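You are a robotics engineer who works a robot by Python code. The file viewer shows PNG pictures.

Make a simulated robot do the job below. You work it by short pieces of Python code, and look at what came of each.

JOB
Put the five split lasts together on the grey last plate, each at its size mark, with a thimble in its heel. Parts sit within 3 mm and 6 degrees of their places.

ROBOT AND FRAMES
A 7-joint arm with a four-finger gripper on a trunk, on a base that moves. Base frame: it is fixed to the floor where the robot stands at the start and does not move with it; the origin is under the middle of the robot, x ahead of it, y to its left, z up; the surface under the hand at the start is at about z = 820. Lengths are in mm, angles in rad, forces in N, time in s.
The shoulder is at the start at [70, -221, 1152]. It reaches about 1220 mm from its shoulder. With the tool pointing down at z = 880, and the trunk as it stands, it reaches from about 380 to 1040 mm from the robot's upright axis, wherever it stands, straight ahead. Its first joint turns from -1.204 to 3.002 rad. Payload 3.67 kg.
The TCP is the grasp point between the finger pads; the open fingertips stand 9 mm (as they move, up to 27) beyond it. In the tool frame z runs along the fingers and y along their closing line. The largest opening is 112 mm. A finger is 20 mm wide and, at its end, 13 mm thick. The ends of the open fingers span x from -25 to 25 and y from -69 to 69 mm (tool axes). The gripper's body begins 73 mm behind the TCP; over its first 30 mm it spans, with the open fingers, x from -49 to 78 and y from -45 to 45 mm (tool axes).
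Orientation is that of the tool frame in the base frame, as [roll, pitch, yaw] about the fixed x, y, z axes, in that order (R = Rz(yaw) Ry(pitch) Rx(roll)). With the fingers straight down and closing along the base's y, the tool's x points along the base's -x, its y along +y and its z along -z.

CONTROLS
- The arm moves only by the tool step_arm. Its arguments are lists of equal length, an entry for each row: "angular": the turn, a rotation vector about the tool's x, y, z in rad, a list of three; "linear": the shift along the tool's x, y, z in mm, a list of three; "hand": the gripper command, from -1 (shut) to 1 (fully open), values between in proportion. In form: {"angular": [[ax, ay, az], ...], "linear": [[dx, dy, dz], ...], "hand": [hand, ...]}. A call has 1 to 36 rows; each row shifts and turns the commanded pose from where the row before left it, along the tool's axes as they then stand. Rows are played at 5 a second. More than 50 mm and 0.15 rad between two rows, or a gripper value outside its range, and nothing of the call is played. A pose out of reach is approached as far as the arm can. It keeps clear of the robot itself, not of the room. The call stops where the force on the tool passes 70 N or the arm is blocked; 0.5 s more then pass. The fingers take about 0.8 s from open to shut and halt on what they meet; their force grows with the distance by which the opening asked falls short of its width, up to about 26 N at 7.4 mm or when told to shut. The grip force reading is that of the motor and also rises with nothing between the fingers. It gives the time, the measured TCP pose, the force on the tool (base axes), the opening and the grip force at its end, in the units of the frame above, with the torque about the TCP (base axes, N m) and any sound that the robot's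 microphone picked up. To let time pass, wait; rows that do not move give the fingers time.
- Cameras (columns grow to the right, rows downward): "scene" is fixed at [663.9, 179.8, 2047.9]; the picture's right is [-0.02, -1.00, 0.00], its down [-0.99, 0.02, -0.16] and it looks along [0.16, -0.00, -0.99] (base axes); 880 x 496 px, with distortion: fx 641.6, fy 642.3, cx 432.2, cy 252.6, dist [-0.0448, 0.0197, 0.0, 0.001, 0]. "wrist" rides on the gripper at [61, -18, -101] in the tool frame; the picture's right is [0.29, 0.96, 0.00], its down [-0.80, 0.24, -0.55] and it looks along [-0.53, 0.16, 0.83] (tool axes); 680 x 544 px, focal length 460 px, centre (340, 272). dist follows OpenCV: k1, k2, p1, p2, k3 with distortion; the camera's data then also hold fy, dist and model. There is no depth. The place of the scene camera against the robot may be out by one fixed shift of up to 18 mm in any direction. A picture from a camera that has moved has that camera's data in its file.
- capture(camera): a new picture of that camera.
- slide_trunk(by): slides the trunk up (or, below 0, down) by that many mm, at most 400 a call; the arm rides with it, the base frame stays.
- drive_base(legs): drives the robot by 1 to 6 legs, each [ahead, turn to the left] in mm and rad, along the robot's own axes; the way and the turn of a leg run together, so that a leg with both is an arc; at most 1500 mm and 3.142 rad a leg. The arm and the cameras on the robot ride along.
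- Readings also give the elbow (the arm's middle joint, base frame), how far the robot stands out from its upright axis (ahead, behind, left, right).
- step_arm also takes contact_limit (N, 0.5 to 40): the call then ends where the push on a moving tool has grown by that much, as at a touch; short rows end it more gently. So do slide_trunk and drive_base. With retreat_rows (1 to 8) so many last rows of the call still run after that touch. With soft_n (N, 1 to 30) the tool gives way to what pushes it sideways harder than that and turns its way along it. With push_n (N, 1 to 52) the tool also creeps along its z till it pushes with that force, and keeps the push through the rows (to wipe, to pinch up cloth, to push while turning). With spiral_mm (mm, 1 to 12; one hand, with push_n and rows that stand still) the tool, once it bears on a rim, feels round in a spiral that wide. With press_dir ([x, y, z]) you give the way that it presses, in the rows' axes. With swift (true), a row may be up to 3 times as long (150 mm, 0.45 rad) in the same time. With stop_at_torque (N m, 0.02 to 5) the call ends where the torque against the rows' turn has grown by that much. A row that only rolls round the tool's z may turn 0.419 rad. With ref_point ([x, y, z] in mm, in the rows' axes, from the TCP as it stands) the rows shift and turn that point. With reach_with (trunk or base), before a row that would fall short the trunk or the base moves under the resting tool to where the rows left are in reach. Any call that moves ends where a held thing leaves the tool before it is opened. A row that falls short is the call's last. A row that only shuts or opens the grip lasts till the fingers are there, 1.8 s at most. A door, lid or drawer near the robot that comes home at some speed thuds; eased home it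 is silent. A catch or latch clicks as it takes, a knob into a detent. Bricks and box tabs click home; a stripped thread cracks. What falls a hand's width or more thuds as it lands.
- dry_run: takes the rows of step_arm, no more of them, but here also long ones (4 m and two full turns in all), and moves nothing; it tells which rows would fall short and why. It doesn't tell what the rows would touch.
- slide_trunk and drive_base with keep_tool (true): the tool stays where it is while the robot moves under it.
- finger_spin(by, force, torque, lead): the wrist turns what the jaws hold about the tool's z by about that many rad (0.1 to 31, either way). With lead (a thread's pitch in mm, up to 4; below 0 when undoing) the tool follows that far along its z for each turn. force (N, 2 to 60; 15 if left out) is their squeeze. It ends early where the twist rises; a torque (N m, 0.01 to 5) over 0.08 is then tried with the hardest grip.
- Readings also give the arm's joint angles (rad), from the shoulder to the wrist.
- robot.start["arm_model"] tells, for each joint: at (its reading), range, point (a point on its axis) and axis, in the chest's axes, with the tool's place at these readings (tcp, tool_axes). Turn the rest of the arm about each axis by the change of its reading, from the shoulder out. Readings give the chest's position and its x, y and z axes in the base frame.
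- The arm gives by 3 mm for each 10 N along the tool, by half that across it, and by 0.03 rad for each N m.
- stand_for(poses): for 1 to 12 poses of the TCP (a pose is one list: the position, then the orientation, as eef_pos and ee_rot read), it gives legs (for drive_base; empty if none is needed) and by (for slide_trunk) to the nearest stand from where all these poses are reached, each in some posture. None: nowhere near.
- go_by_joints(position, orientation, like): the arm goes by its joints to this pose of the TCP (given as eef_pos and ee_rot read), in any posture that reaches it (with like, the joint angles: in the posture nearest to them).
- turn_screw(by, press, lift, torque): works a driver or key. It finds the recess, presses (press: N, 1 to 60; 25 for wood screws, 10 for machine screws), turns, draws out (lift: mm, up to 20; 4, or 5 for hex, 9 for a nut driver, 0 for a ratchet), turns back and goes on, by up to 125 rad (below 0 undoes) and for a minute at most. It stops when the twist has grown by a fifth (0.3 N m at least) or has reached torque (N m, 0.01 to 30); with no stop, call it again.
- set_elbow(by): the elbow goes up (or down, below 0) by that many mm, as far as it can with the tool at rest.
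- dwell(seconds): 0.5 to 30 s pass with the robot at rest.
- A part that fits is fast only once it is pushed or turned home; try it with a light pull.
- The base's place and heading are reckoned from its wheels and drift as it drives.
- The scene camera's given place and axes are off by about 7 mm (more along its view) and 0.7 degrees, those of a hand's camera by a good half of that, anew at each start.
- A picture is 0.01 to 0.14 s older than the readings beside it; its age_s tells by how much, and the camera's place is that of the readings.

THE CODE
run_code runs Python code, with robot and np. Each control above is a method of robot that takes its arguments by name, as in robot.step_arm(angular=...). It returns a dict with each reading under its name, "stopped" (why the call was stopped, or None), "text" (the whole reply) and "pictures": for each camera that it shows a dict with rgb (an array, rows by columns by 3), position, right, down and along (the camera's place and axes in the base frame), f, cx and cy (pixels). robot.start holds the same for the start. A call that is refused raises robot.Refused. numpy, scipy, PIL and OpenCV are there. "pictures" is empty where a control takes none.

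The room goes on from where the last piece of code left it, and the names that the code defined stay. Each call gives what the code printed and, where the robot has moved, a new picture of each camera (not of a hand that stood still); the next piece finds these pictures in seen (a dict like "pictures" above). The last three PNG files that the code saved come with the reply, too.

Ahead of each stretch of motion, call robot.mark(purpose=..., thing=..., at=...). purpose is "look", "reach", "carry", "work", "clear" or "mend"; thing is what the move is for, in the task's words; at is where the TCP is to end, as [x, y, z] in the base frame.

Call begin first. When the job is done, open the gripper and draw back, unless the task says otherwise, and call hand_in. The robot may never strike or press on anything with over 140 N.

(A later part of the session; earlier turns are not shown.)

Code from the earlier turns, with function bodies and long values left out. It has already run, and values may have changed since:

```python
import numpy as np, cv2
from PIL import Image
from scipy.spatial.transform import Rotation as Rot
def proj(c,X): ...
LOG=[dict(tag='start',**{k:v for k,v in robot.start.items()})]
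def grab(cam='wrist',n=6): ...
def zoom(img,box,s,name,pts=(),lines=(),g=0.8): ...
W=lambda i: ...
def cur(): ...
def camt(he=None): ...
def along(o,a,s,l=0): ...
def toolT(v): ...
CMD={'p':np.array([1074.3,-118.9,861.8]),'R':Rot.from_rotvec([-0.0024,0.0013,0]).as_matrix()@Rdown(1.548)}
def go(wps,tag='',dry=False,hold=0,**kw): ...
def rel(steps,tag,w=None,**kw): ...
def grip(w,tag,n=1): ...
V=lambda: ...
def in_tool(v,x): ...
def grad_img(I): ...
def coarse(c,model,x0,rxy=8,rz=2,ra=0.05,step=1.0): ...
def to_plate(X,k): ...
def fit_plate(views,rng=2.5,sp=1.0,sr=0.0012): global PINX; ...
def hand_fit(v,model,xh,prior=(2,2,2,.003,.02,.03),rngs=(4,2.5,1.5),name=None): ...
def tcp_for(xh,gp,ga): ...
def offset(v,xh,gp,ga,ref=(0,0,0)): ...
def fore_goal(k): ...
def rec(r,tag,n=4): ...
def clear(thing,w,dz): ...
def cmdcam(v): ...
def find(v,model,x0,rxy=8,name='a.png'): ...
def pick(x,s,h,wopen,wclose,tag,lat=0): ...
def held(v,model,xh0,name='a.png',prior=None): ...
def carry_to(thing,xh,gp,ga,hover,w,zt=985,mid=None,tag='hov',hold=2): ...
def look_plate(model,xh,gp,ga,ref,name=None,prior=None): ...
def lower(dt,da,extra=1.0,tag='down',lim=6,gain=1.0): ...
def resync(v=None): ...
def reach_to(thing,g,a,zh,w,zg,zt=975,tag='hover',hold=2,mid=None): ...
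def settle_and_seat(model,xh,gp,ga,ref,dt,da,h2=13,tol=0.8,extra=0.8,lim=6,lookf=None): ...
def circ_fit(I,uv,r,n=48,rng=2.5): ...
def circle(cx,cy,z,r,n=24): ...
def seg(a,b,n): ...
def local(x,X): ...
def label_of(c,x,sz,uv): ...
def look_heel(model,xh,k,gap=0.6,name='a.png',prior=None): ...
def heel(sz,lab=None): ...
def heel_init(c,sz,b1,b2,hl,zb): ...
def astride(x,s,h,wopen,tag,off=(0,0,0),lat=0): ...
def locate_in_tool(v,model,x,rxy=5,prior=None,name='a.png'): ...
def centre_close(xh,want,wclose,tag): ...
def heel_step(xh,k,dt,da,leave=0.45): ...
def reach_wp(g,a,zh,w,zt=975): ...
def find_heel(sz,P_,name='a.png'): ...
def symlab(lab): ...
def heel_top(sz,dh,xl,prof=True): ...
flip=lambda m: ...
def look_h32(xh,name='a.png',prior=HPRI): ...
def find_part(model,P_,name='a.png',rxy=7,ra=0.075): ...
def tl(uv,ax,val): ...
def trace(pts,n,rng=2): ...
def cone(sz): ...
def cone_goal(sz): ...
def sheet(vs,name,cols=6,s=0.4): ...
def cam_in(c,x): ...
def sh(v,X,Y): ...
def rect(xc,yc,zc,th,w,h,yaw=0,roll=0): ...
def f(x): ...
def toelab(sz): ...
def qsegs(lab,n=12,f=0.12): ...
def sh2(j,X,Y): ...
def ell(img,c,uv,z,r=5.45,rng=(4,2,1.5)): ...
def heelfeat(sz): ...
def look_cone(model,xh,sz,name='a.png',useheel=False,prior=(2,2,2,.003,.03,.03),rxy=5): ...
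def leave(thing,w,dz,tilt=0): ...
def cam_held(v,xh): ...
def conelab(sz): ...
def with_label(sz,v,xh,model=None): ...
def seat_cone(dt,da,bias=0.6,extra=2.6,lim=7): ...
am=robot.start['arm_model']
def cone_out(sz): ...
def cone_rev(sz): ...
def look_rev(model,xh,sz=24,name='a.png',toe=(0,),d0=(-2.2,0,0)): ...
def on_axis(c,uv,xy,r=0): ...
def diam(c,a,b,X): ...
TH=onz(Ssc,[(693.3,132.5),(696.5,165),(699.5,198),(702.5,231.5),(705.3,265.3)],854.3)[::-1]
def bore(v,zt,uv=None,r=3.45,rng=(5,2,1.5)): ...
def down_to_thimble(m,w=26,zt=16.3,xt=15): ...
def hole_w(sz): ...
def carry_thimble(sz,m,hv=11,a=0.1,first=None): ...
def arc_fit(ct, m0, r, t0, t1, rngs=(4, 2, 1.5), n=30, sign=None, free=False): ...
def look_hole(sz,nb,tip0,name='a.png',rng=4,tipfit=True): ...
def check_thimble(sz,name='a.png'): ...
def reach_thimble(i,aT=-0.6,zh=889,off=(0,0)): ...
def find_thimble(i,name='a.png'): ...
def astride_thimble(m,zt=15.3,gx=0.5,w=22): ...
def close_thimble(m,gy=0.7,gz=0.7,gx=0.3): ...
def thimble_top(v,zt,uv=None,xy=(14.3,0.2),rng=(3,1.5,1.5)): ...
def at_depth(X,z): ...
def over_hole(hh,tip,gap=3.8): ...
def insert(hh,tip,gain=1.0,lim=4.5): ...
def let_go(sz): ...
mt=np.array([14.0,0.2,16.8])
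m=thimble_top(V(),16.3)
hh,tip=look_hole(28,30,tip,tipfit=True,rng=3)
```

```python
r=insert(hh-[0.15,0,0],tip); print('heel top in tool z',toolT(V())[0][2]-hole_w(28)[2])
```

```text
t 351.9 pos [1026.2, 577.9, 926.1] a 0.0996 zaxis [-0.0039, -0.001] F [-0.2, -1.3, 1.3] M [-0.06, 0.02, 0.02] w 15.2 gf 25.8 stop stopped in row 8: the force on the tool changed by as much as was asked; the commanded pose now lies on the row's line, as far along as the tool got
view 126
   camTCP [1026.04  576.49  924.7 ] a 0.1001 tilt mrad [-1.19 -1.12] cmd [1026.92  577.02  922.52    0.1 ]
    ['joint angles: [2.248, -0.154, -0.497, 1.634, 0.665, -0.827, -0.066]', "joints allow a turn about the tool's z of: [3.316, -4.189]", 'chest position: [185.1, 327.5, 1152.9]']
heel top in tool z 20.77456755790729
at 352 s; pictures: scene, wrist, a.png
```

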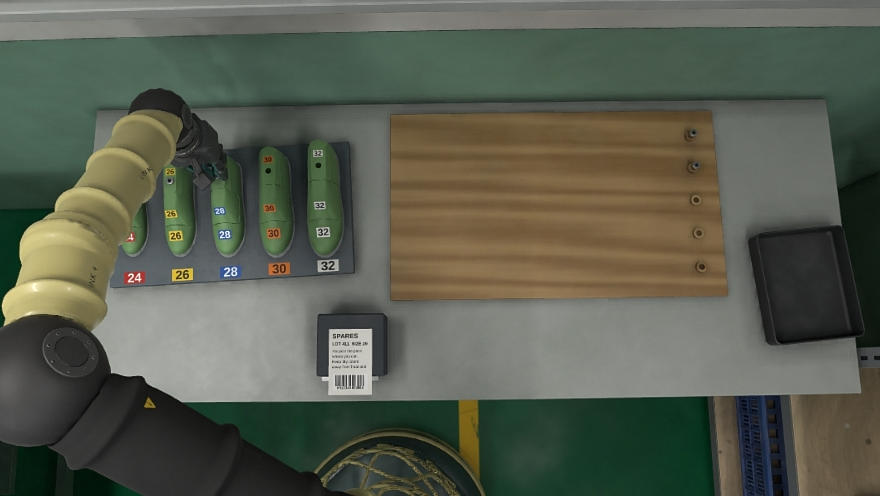

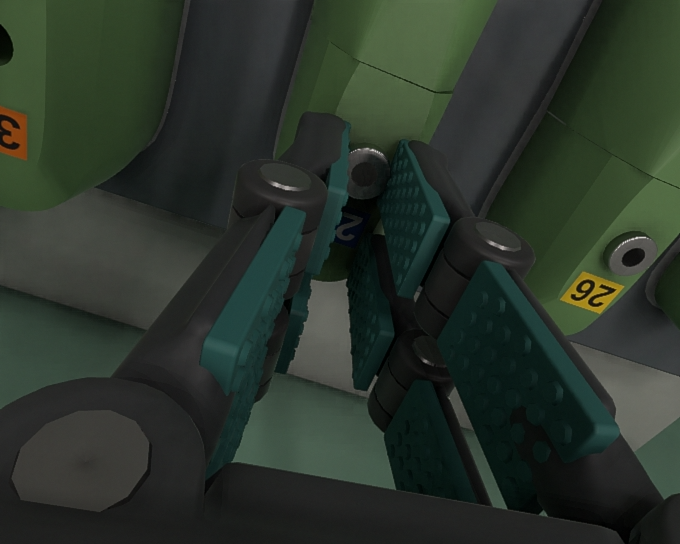

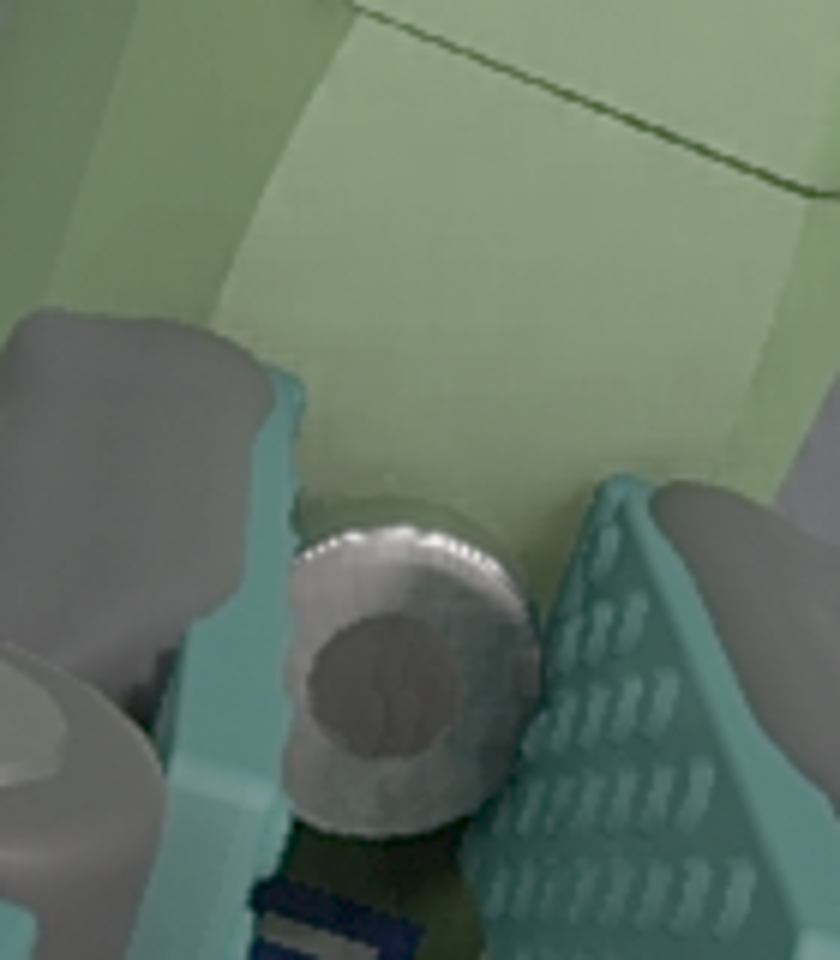

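```python
print(robot.stand_for(poses=[[1027,-337,870,np.pi,0,np.pi-0.6],[1085,-343,870,np.pi,0,np.pi-1.1]]))
r=let_go(28)
m=reach_thimble(3,off=(-1.0,1.8))
```

```text
{'stopped': None, 'text': 'legs: [[0.0, -0.785], [106.1, 0.0], [0.0, 0.785]]\nby: 0.0', 'legs': [[0.0, -0.785], [106.1, 0.0], [0.0, 0.785]], 'by': 0.0, 'pictures': {}}
t 353.0 pos [1026.1, 578.2, 947.1] a 0.0996 zaxis [-0.0039, -0.001] F [-1.2, 0.3, 0.1] M [0.0, 0.02, -0.01] w 28.6 gf 0.0 stop None
    ['joint angles: [2.274, -0.159, -0.504, 1.635, 0.653, -0.853, -0.056]', "joints allow a turn about the tool's z of: [3.316, -4.189]", 'chest position: [185.3, 327.7, 1152.9]']
t 359.7 pos [1026.5, -333.3, 885.8] a -0.6016 zaxis [0.0026, 0.0002] F [-0.9, -0.2, 0.5] M [0.02, -0.01, 0.01] w 28.6 gf 0.0 stop None
view 128
   camTCP [1025.87 -333.45  885.96] a -0.6007 tilt mrad [3.06 1.27] cmd [1026.25 -335.45  889.     -0.6 ]
    ['mean force: [-0.27, -0.32, -0.08]', 'joint angles: [2.595, 0.843, -1.384, 1.433, 0.55, -0.843, -0.463]', "joints allow a turn about the tool's z of: [3.665, -2.793]", 'chest position: [210.8, 297.3, 1155.6]']
bore [12.36 -2.19 31.63] r 3.530 e 0.017
top by size [12.74 -2.34 30.52]
by readings z 31.633584979226 world [1014.14 -328.14  855.41]
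at 360 s; pictures: scene, wrist, a.png
```

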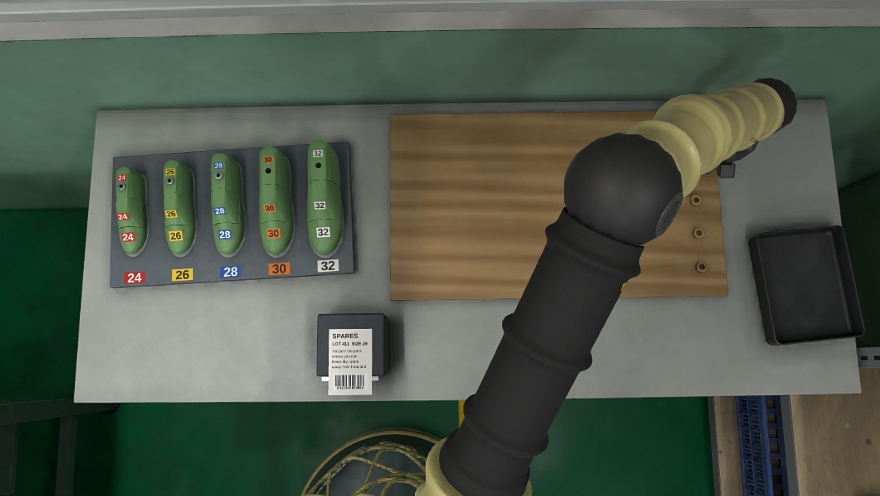

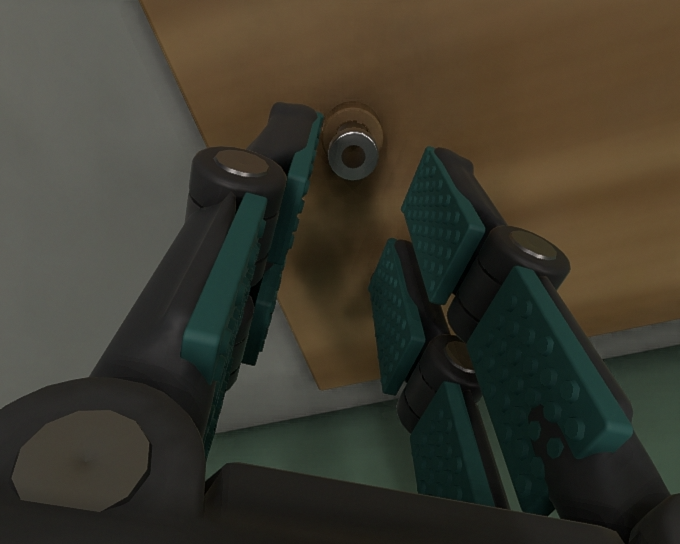

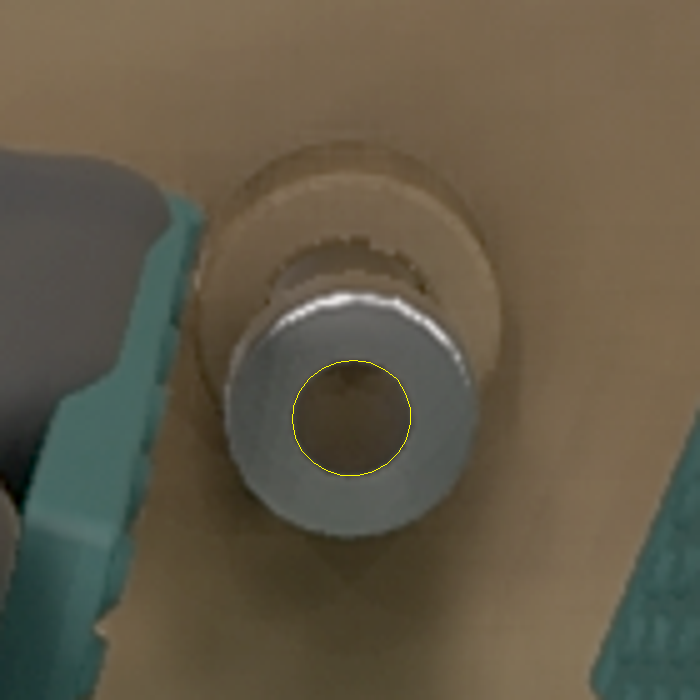

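```python
m=astride_thimble(m+[0,0.2,0.8],gx=0.7)
```

```text
t 361.8 pos [1026.9, -336.9, 873.8] a -0.6026 zaxis [0.0024, -0.0036] F [0.5, -0.1, -0.1] M [-0.03, -0.01, 0.02] w 21.7 gf 0.0 stop None
view 129
   camTCP [1026.09 -337.6   875.1 ] a -0.6036 tilt mrad [ 2.83 -1.37] cmd [1026.24 -338.27  872.98   -0.6 ]
    ['mean force: [0.28, -0.08, -0.2]', 'joint angles: [2.585, 0.869, -1.372, 1.412, 0.546, -0.836, -0.457]', "joints allow a turn about the tool's z of: [3.665, -2.793]", 'chest position: [208.1, 301.2, 1155.1]']
bore [15.8  -0.02 16.  ] r 3.438 e 0.012
top by size [15.06  0.34 18.13]
at 362 s; pictures: scene, wrist
```

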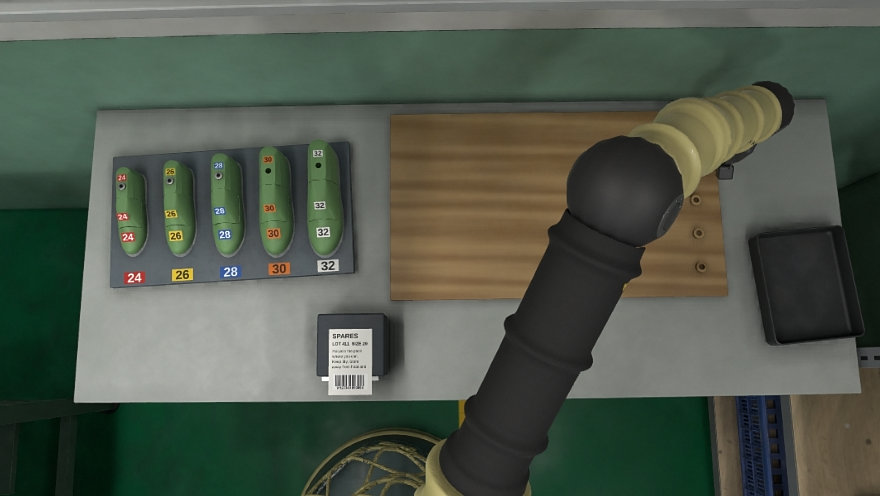

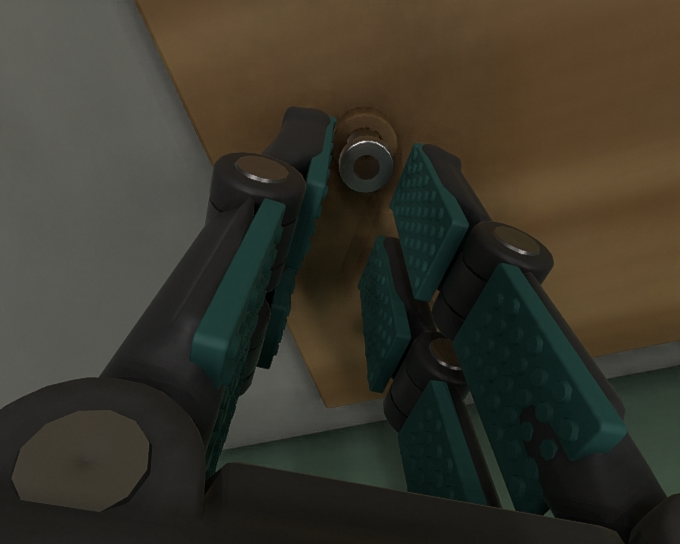

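```python
for aT in (-0.6,-1.1,-1.5):
    g=along(TH[4],aT,15); print(aT,g); go([(CMD['p'][0],CMD['p'][1],900,aT,28),(*g,900,aT,28),(*g,869,aT,28)],dry=True)
m=close_thimble(m,gz=0.75)
```

```text
-0.6 (np.float64(1090.7886294629118), np.float64(-338.0670112118125))
5 every row is in reach
-1.1 (np.float64(1085.2125370606502), np.float64(-342.9654845118085))
8 every row is in reach
-1.5 (np.float64(1079.4696532642822), np.float64(-344.5597989099478))
10 every row is in reach
t 362.8 pos [1028.2, -337.2, 871.6] a -0.5986 zaxis [-0.0003, -0.0005] F [-0.8, -0.2, 1.0] M [-0.03, 0.04, 0.01] w 15.4 gf 25.9 stop None
view 130
   camTCP [1025.82 -337.01  873.28] a -0.6020 tilt mrad [ 0.84 -1.49] cmd [1026.28 -338.18  871.01   -0.6 ]
    ['mean force: [-0.01, 0.14, 0.32]', 'joint angles: [2.583, 0.873, -1.37, 1.408, 0.545, -0.838, -0.457]', "joints allow a turn about the tool's z of: [3.665, -2.793]", 'chest position: [207.8, 301.5, 1155.0]']
bore [15.89 -0.07 16.  ] r 3.436 e 0.049
top by size [15.14  0.3  18.17]
at 363 s; pictures: scene, wrist, a.png
```

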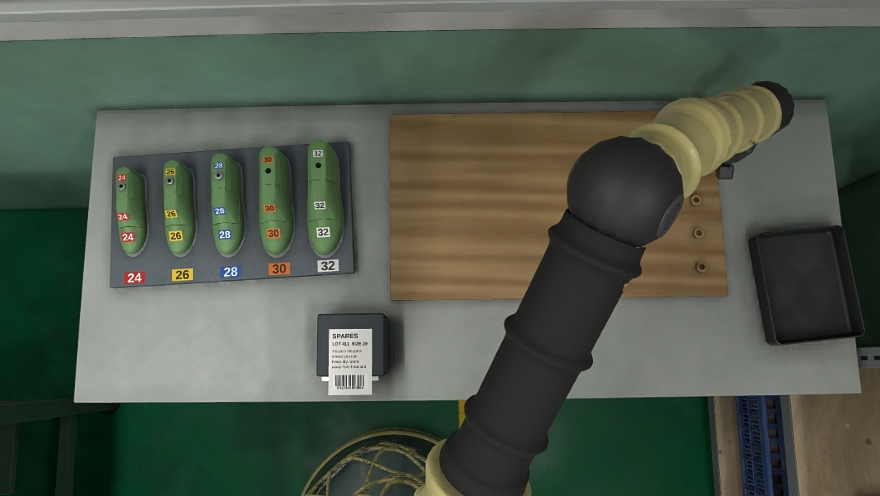

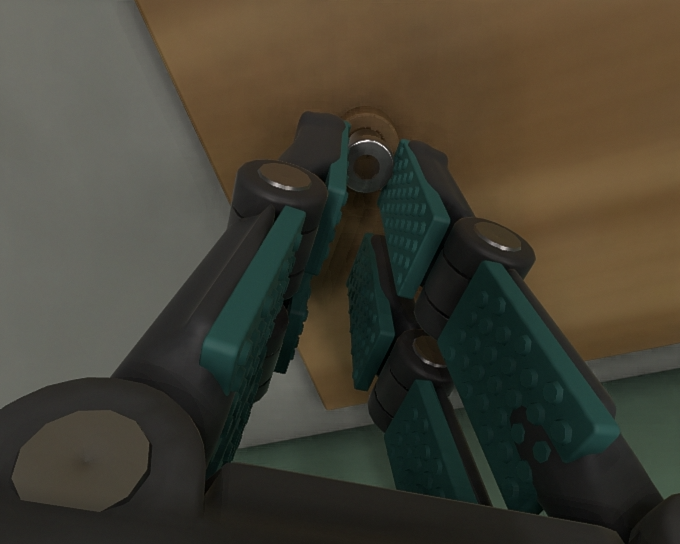

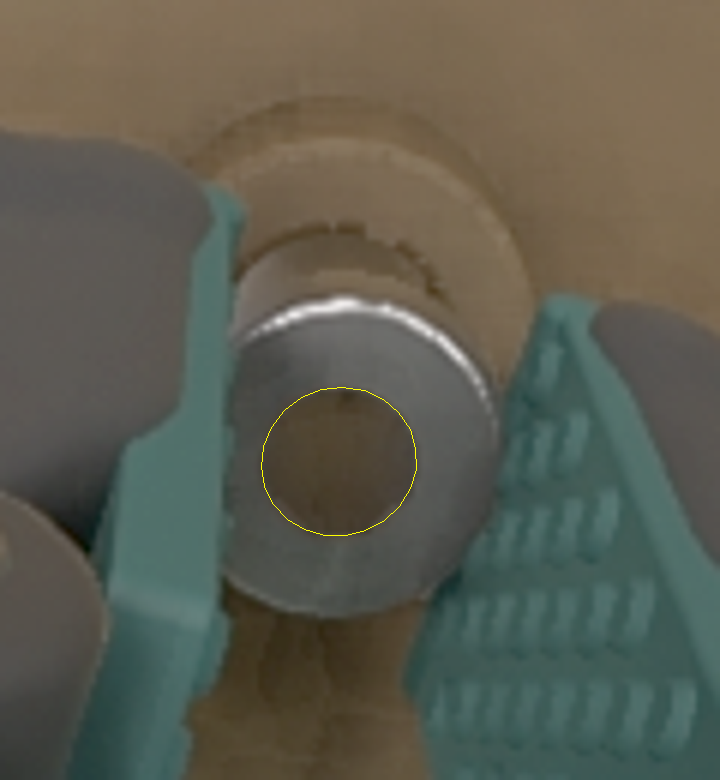

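```python
mt=np.array([16.1,0.1,16.4])
r=carry_thimble(30,mt+[0.5,0,-2],hv=8.5)
m=thimble_top(V(),16.3,xy=(15.8,0)); hh,tip=look_hole(30,32,np.r_[m[:2]+[0.5,-0.2],(m[2]+mt[2])/2+21.8],rng=6)
```

```text
t 368.7 pos [1030.2, 479.8, 956.4] a 0.1036 zaxis [-0.0022, 0.0014] F [-1.1, -0.5, 0.2] M [0.01, -0.02, 0.02] w 15.4 gf 25.8 stop None
view 131
   camTCP [1030.36  479.72  956.38] a 0.1027 tilt mrad [-1.43  2.59] cmd [1032.87  482.68  955.01    0.1 ]
    ['mean force: [-0.21, -0.08, -0.41]', 'joint angles: [2.335, -0.072, -0.56, 1.744, 0.635, -0.805, -0.197]', "joints allow a turn about the tool's z of: [3.491, -4.014]", 'chest position: [183.2, 326.9, 1153.4]']
bore [15.81  0.14 16.3 ] r 3.478 e 0.091
top by size [15.55  0.26 17.03]
coarse [ 0.06 -1.    0.    0.    0.  ]
fit [994.44 387.52 840.23] rot [-0.0005, 0.0002, 0.0226] scale 1.0000 n 48 inl 48 med 0.14 sd [0.2  0.23 0.34 1.96 1.92 2.19]
h0 [14.29  2.79 48.36]
arc [13.63  2.09 48.36] n 30 med 0.037
arc [15.89  0.69 38.51] n 30 med 0.019
offset [-2.26  1.4   9.85]
at 369 s; pictures: scene, wrist, a.png
```

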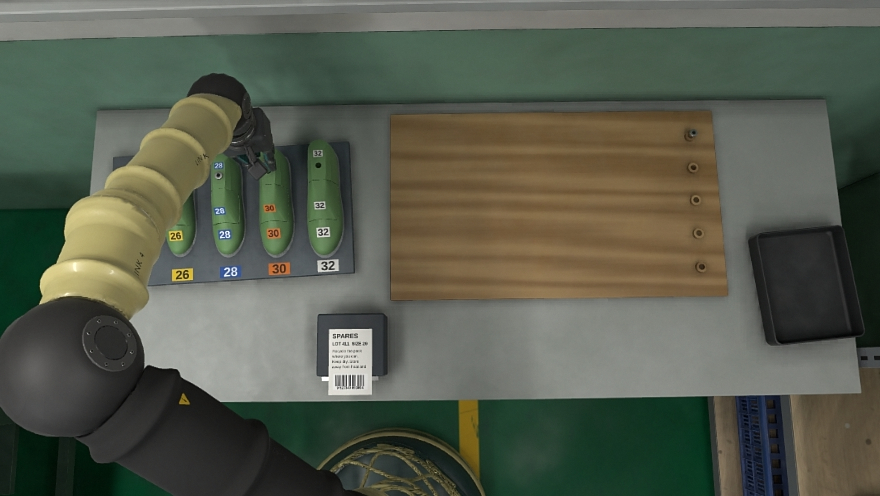

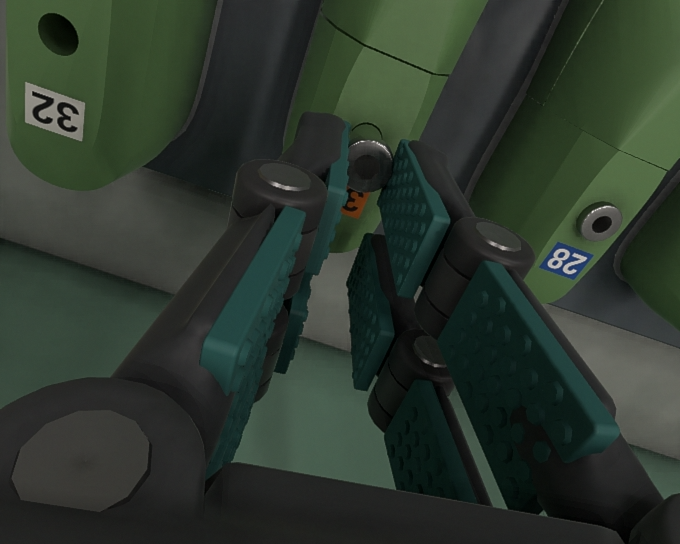

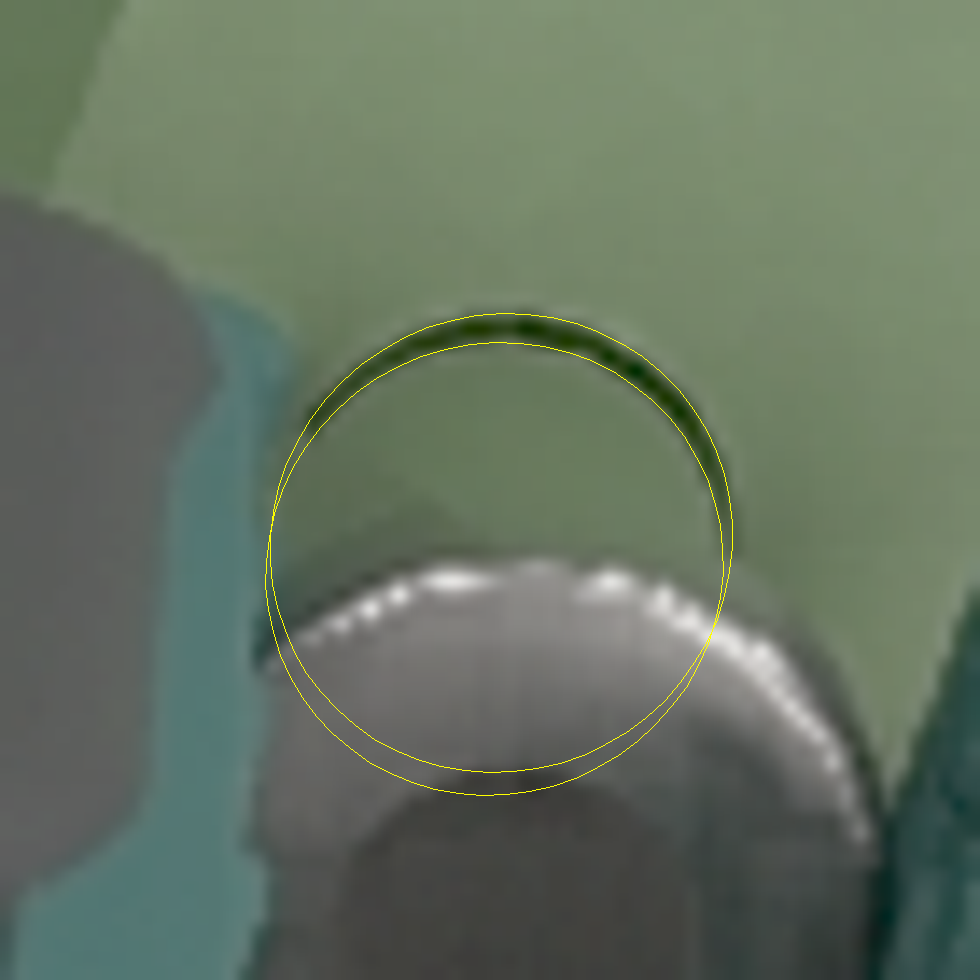

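```python
r=over_hole(hh+[0.0,-0.5,-0.2],tip)
hh,tip=look_hole(30,32,tip,tipfit=True,rng=4)
```

```text
t 369.3 pos [1034.7, 482.1, 949.7] a 0.1036 zaxis [-0.0041, 0.0012] F [0.2, -0.1, -0.2] M [0.01, -0.02, 0.01] w 15.4 gf 25.7 stop None
view 132
   camTCP [1035.23  481.98  949.48] a 0.1031 tilt mrad [-5.52 -0.06] cmd [1035.03  483.8   949.16    0.1 ]
    ['joint angles: [2.323, -0.066, -0.559, 1.733, 0.635, -0.801, -0.195]', "joints allow a turn about the tool's z of: [3.491, -4.014]", 'chest position: [183.5, 327.2, 1153.4]']
coarse [ 0.06  1.    0.   -1.    0.  ]
fit [995.34 387.73 839.48] rot [-0.0005, 0.0004, 0.0243] scale 1.0000 n 41 inl 41 med 0.16 sd [0.22 0.25 0.39 1.95 1.92 2.19]
h0 [18.28  1.27 42.28]
arc [17.59  0.66 42.28] n 30 med 0.011
arc [15.95  0.61 38.51] n 30 med 0.024
offset [1.64 0.04 3.77]
at 369 s; pictures: scene, wrist, a.png
```

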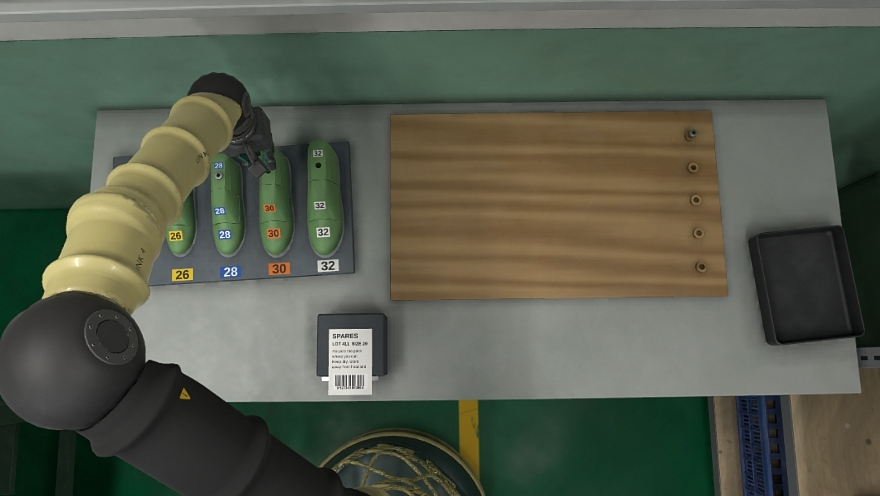

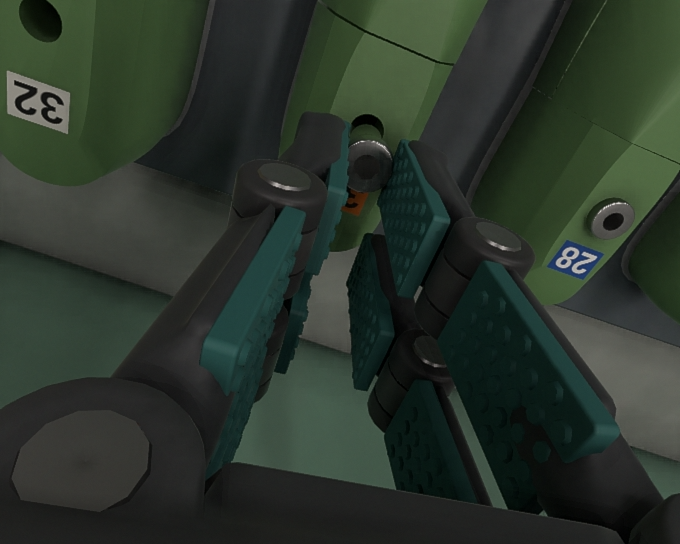

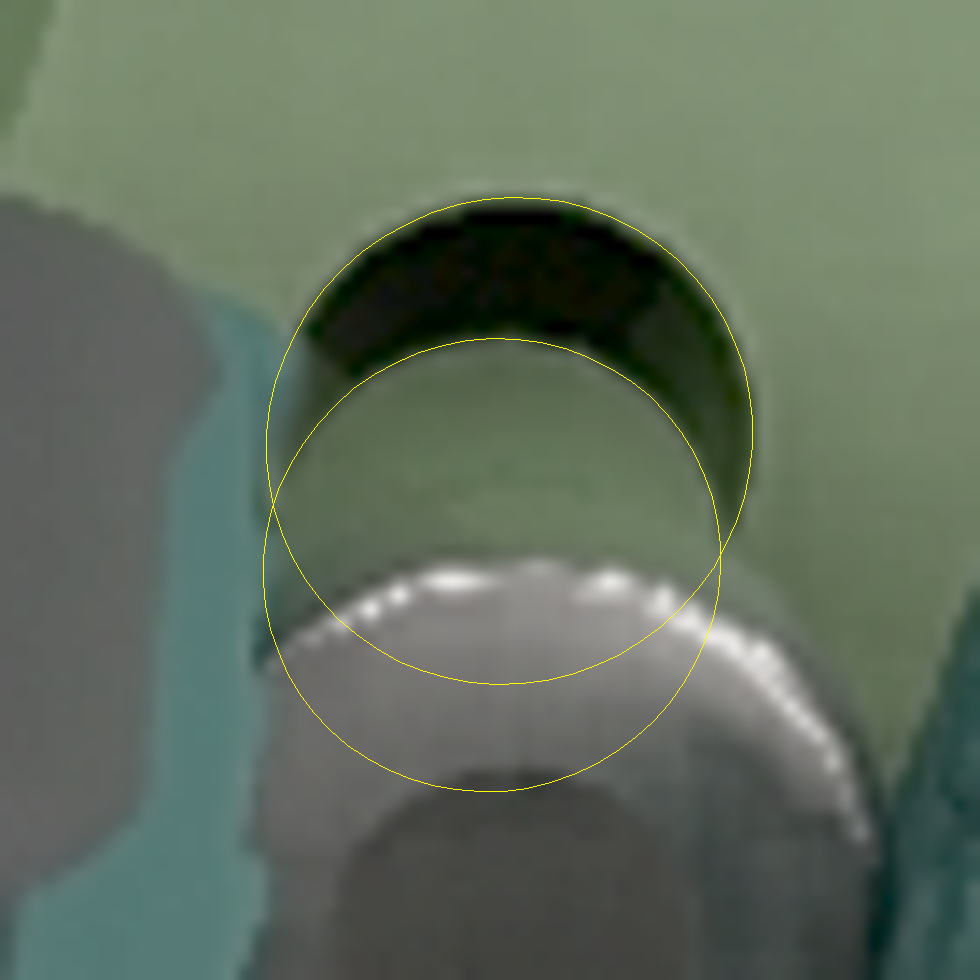

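```python
d=CMD['R']@np.array([1.5,0,1.2]); r=rel([(*d,0),(0,0,0,0)],'hov3')
hh,_=look_hole(30,32,tip,tipfit=False,rng=4)
```

```text
t 369.8 pos [1033.2, 483.6, 948.3] a 0.1036 zaxis [-0.0041, 0.0012] F [0.5, 0.7, -0.4] M [-0.01, 0.02, -0.01] w 15.4 gf 25.7 stop None
view 133
   camTCP [1031.19  483.26  949.56] a 0.1031 tilt mrad [-4.01 -0.22] cmd [1033.53  483.65  947.96    0.1 ]
    ['joint angles: [2.325, -0.068, -0.555, 1.738, 0.637, -0.798, -0.195]', "joints allow a turn about the tool's z of: [3.491, -4.014]", 'chest position: [183.3, 327.3, 1153.4]']
coarse [ 0.06 -1.    0.   -1.    0.  ]
fit [993.56 387.91 840.46] rot [-0.0002, 0.0002, 0.0261] scale 1.0000 n 39 inl 39 med 0.14 sd [0.21 0.26 0.37 1.98 1.91 2.49]
h0 [16.21 -0.05 41.35]
arc [15.6  -0.5  41.35] n 25 med 0.024
offset [-0.35 -1.12  2.83]
at 370 s; pictures: scene, wrist, a.png
```

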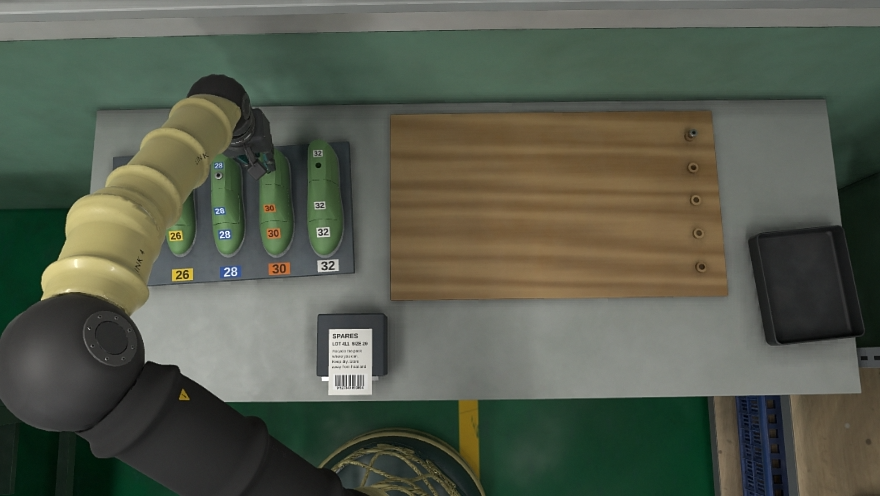

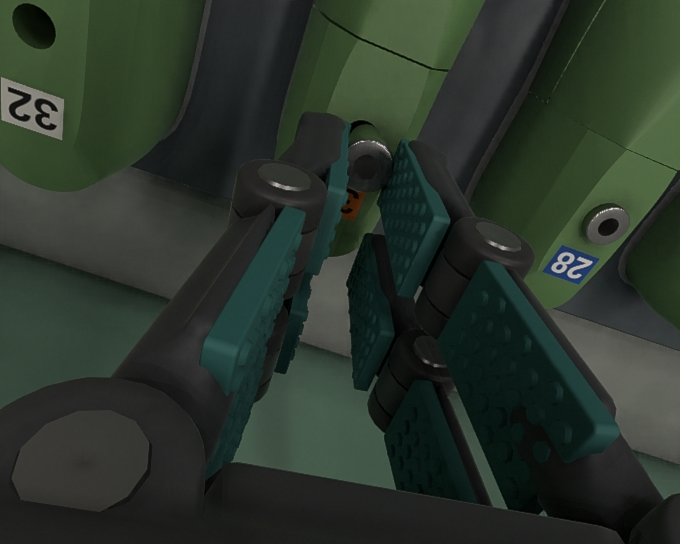

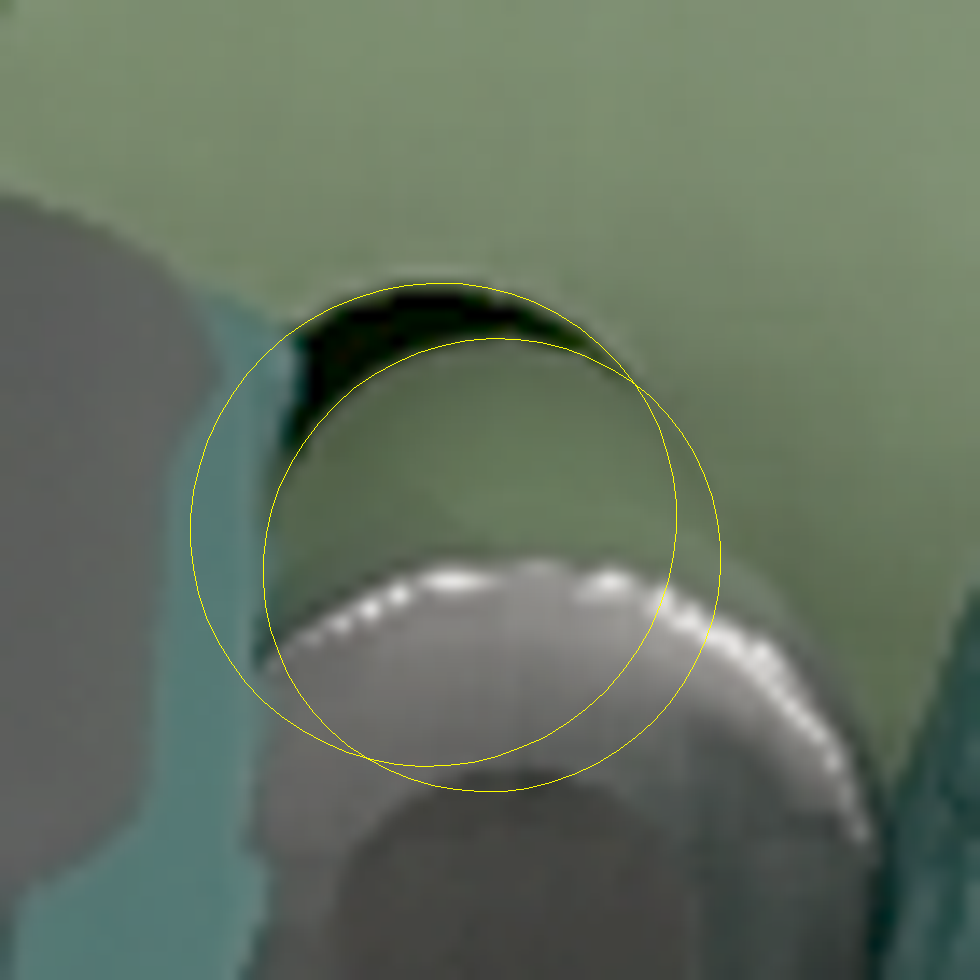

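```python
o=hh-tip; d=CMD['R']@np.array([o[0]*0.9,o[1]*1.05,0])
r=rel([(d[0],d[1],-0.5,0),(0,0,-1.0,0),(0,0,-1.6,0),(0,0,-2.3,0)]+[(0,0,-3.4,0)]*4+[(0,0,-2.0,0)],'insert',contact_limit=4.5)
zoom(W(V())['rgb'],(300,60,440,220),6,'a.png',g=0.55); print('heel top in tool z',toolT(V())[0][2]-hole_w(30)[2])
```

```text
t 372.5 pos [1034.1, 483.2, 929.5] a 0.1046 zaxis [0.0039, 0.0008] F [0.0, -0.1, 0.8] M [0.04, 0.02, -0.03] w 15.4 gf 25.9 stop stopped in row 9: the force on the tool changed by as much as was asked; the commanded pose now lies on the row's line, as far along as the tool got
view 134
   camTCP [1033.02  482.36  928.72] a 0.1042 tilt mrad [1.56 1.08] cmd [1033.96  482.52  926.96    0.1 ]
    ['joint angles: [2.304, -0.056, -0.541, 1.74, 0.644, -0.763, -0.201]', "joints allow a turn about the tool's z of: [3.491, -4.014]", 'chest position: [183.2, 327.2, 1153.4]']
heel top in tool z 20.604602100482794
at 372 s; pictures: scene, wrist, a.png
```

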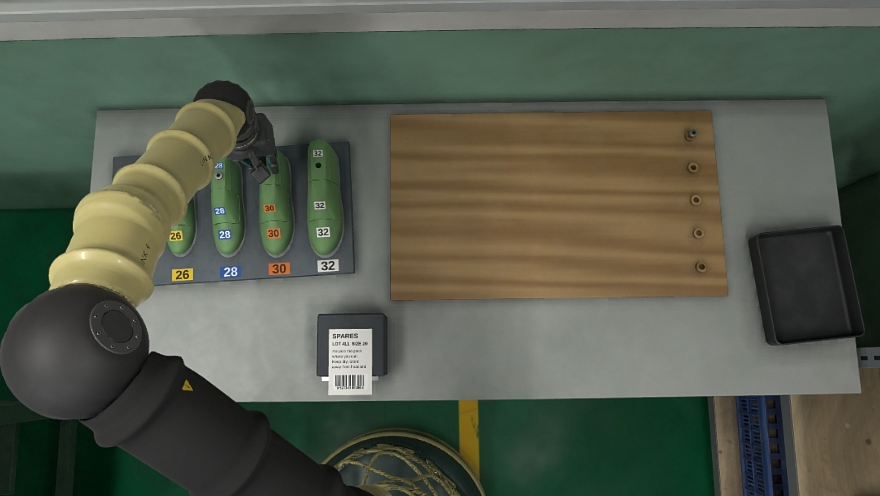

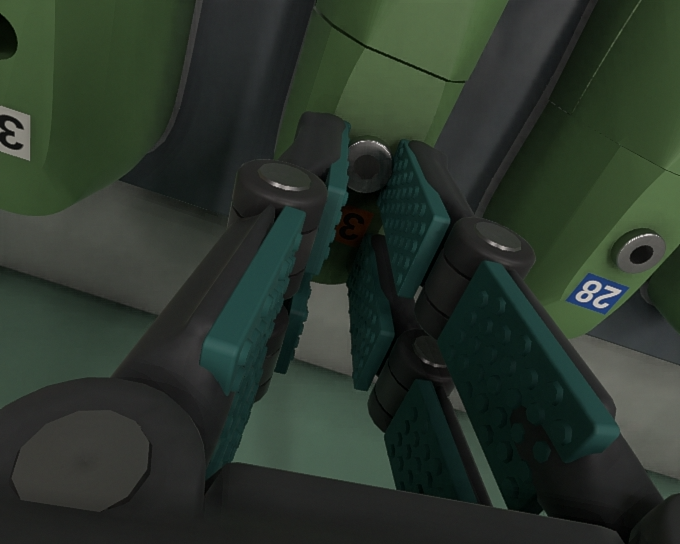

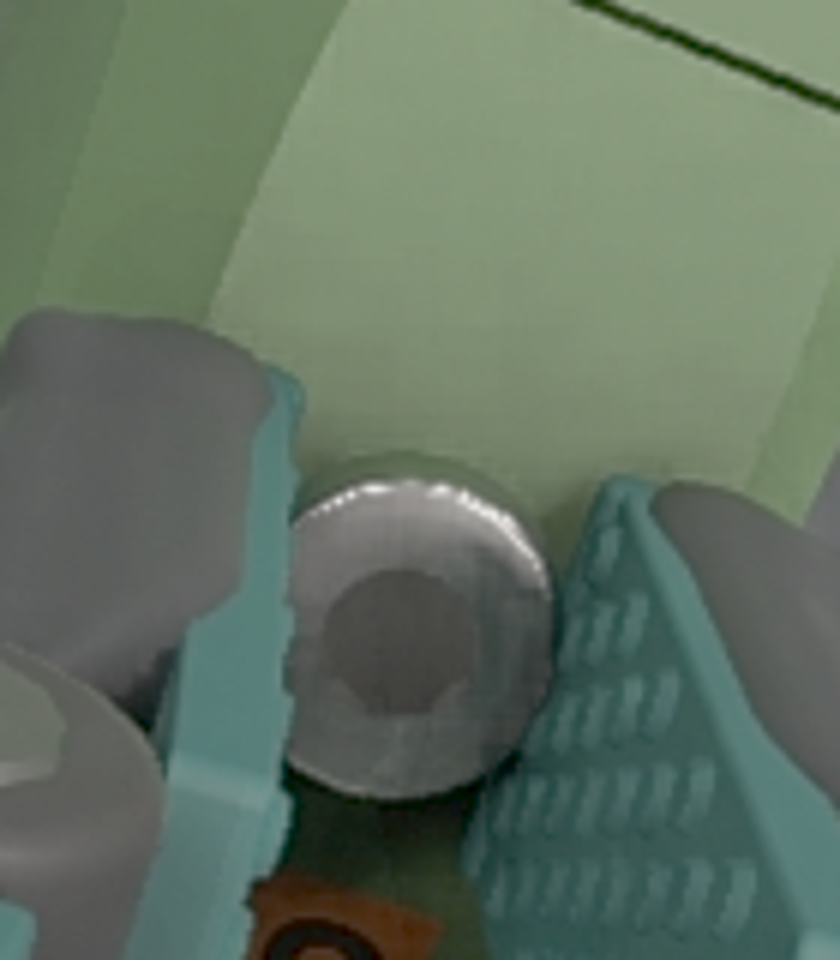

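```python
r=let_go(30)
m=reach_thimble(4,aT=-1.45,off=(-1.5,0))
```

```text
t 373.5 pos [1035.6, 482.8, 951.7] a 0.1046 zaxis [0.0038, 0.002] F [0.5, 0.1, -0.5] M [-0.01, 0.04, -0.01] w 27.7 gf 0.1 stop None
    ['joint angles: [2.33, -0.063, -0.553, 1.737, 0.627, -0.792, -0.19]', "joints allow a turn about the tool's z of: [3.491, -4.014]", 'chest position: [183.5, 327.2, 1153.4]']
t 379.4 pos [1103.7, -363.5, 929.3] a -1.4256 zaxis [0.0652, -0.0479] F [-0.1, 0.0, 0.1] M [-0.01, 0.02, 0.0] w 27.7 gf 0.0 stop stopped in row 25: the arm was blocked; the commanded pose is now the measured one
view 136
   camTCP [1103.14 -363.36  929.13] a -1.4243 tilt mrad [ 67.23 -44.81] cmd [1078.72 -344.49  889.     -1.45]
    ['mean force: [0.21, -0.01, -0.05]', 'joint angles: [2.372, 0.831, -1.426, 1.255, 0.813, -0.998, 0.293]', "joints allow a turn about the tool's z of: [2.793, -3.84]", 'chest position: [218.7, 289.7, 1157.9]', 'stops so far: 1']
bore [ 41.39 -23.2   71.41] r 3.478 e 0.029
top by size [ 41.29 -23.23  72.52]
by readings z 71.4143000270799 world [1079.07 -329.28  853.22]
at 379 s; pictures: scene, wrist, a.png
```

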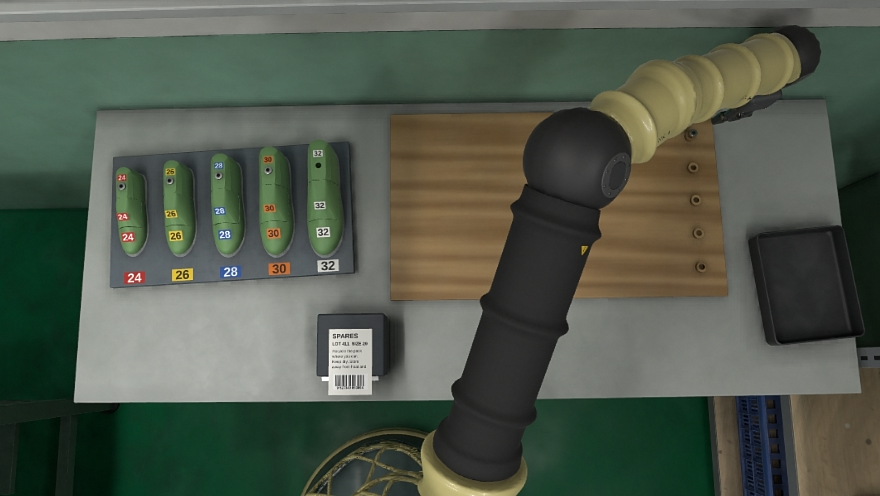

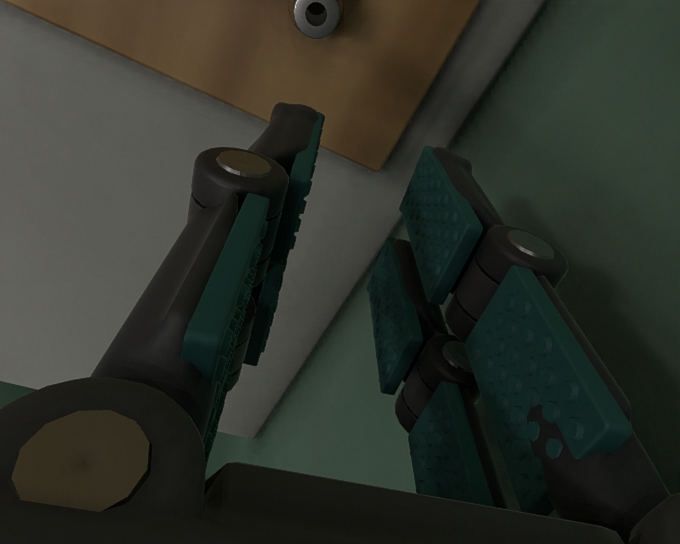

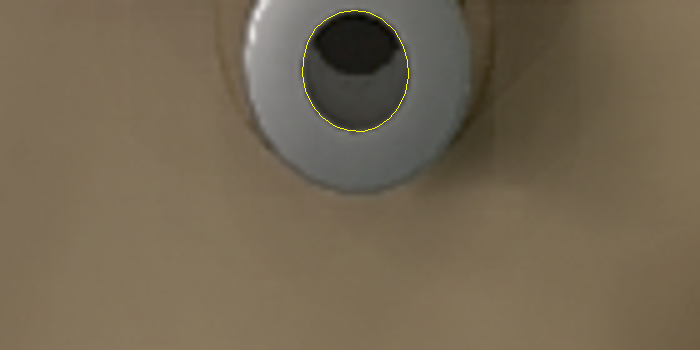

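```python
r=LOG[136]; print(r['text']); print(LOG[128]['text'])
def links(r):
    q=np.array(r['joint_angles'] if 'joint_angles' in r else eval([l for l in r['text'].split('\n') if l.startswith('joint angles')][0].split(':')[1]))
    C0=np.array(eval([l for l in r['text'].split('\n') if l.startswith('chest position')][0].split(':')[1])); A=np.array(eval([l for l in r['text'].split('\n') if l.startswith('chest axes')][0].split(':')[1])).T
    P=np.array(am['point']+[am['tcp']],float); ax=np.array(am['axis'],float)
    for i in range(7):
        Rr=Rot.from_rotvec(ax[i]/np.linalg.norm(ax[i])*(q[i]-am['at'][i])).as_matrix(); P[i+1:]=(P[i+1:]-P[i])@Rr.T+P[i]; ax[i+1:]=ax[i+1:]@Rr.T
    return P@A.T+C0,ax@A.T
for v in (92,93,128,136): print(v); print(links(LOG[v])[0].round(0))
S_=grab('scene',6)['rgb']; zoom(S_,(640,0,880,160),5,'a.png',g=0.7); Image.fromarray(((W(136)['rgb']/255)**0.55*255).astype(np.uint8)).resize((1020,816)).save('b.png')
```

```text
t: 379.4
eef_pos: [1103.7, -363.5, 929.3]
ee_rot: [3.084, 0.057, 1.716]
wrist_force: [-0.1, 0.0, 0.1]
mean force: [0.21, -0.01, -0.05]
moment: [-0.01, 0.02, 0.0]
grip_width: 27.7
gripper_force: 0.0
joint angles: [2.372, 0.831, -1.426, 1.255, 0.813, -0.998, 0.293]
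elbow: [829.4, 65.7, 1380.2]
joints allow a turn about the tool's z of: [2.793, -3.84]
trunk travel left (down, up): [-601.0, 239.0]
robot x, y, heading: [182.8, 329.9, 0.742]
stands out: [390.0, 280.0, 301.0, 1174.0]
chest position: [218.7, 289.7, 1157.9]
chest axes: [[0.7355, 0.6775, 0.0], [-0.6769, 0.7348, 0.0433], [0.0293, -0.0318, 0.9991]]
stops so far: 1
stopped in row 25: the arm was blocked; the commanded pose is now the measured one
t: 359.7
eef_pos: [1026.5, -333.3, 885.8]
ee_rot: [3.14, 0.002, 2.54]
wrist_force: [-0.9, -0.2, 0.5]
mean force: [-0.27, -0.32, -0.08]
moment: [0.02, -0.01, 0.01]
grip_width: 28.6
gripper_force: 0.0
joint angles: [2.595, 0.843, -1.384, 1.433, 0.55, -0.843, -0.463]
elbow: [789.8, 23.2, 1421.6]
joints allow a turn about the tool's z of: [3.665, -2.793]
trunk travel left (down, up): [-601.0, 239.0]
robot x, y, heading: [182.9, 329.9, 0.742]
stands out: [324.0, 280.0, 300.0, 1119.0]
chest position: [210.8, 297.3, 1155.6]
chest axes: [[0.7356, 0.6774, 0.0], [-0.677, 0.7351, 0.0347], [0.0235, -0.0255, 0.9994]]
92
[[ 347.  252. 1152.]
 [ 405.  189. 1150.]
 [ 542.  166. 1221.]
 [ 869.   86. 1363.]
 [ 960.  -28. 1300.]
 [1088. -269. 1122.]
 [1088. -269. 1067.]
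 [1088. -269.  900.]]
93
[[ 347.  252. 1152.]
 [ 405.  189. 1150.]
 [ 544.  162. 1216.]
 [ 875.   73. 1343.]
 [ 963.  -37. 1273.]
 [1086. -269. 1079.]
 [1087. -269. 1024.]
 [1087. -269.  857.]]
128
[[ 354.  245. 1151.]
 [ 412.  182. 1148.]
 [ 533.  131. 1233.]
 [ 824.  -12. 1403.]
 [ 906. -121. 1324.]
 [1026. -334. 1107.]
 [1026. -334. 1052.]
 [1027. -334.  886.]]
136
[[ 362.  237. 1152.]
 [ 420.  174. 1148.]
 [ 554.  137. 1219.]
 [ 872.   22. 1360.]
 [ 961.  -98. 1309.]
 [1090. -353. 1152.]
 [1094. -356. 1097.]
 [1105. -363.  931.]]
at 379 s; pictures: a.png, b.png
```

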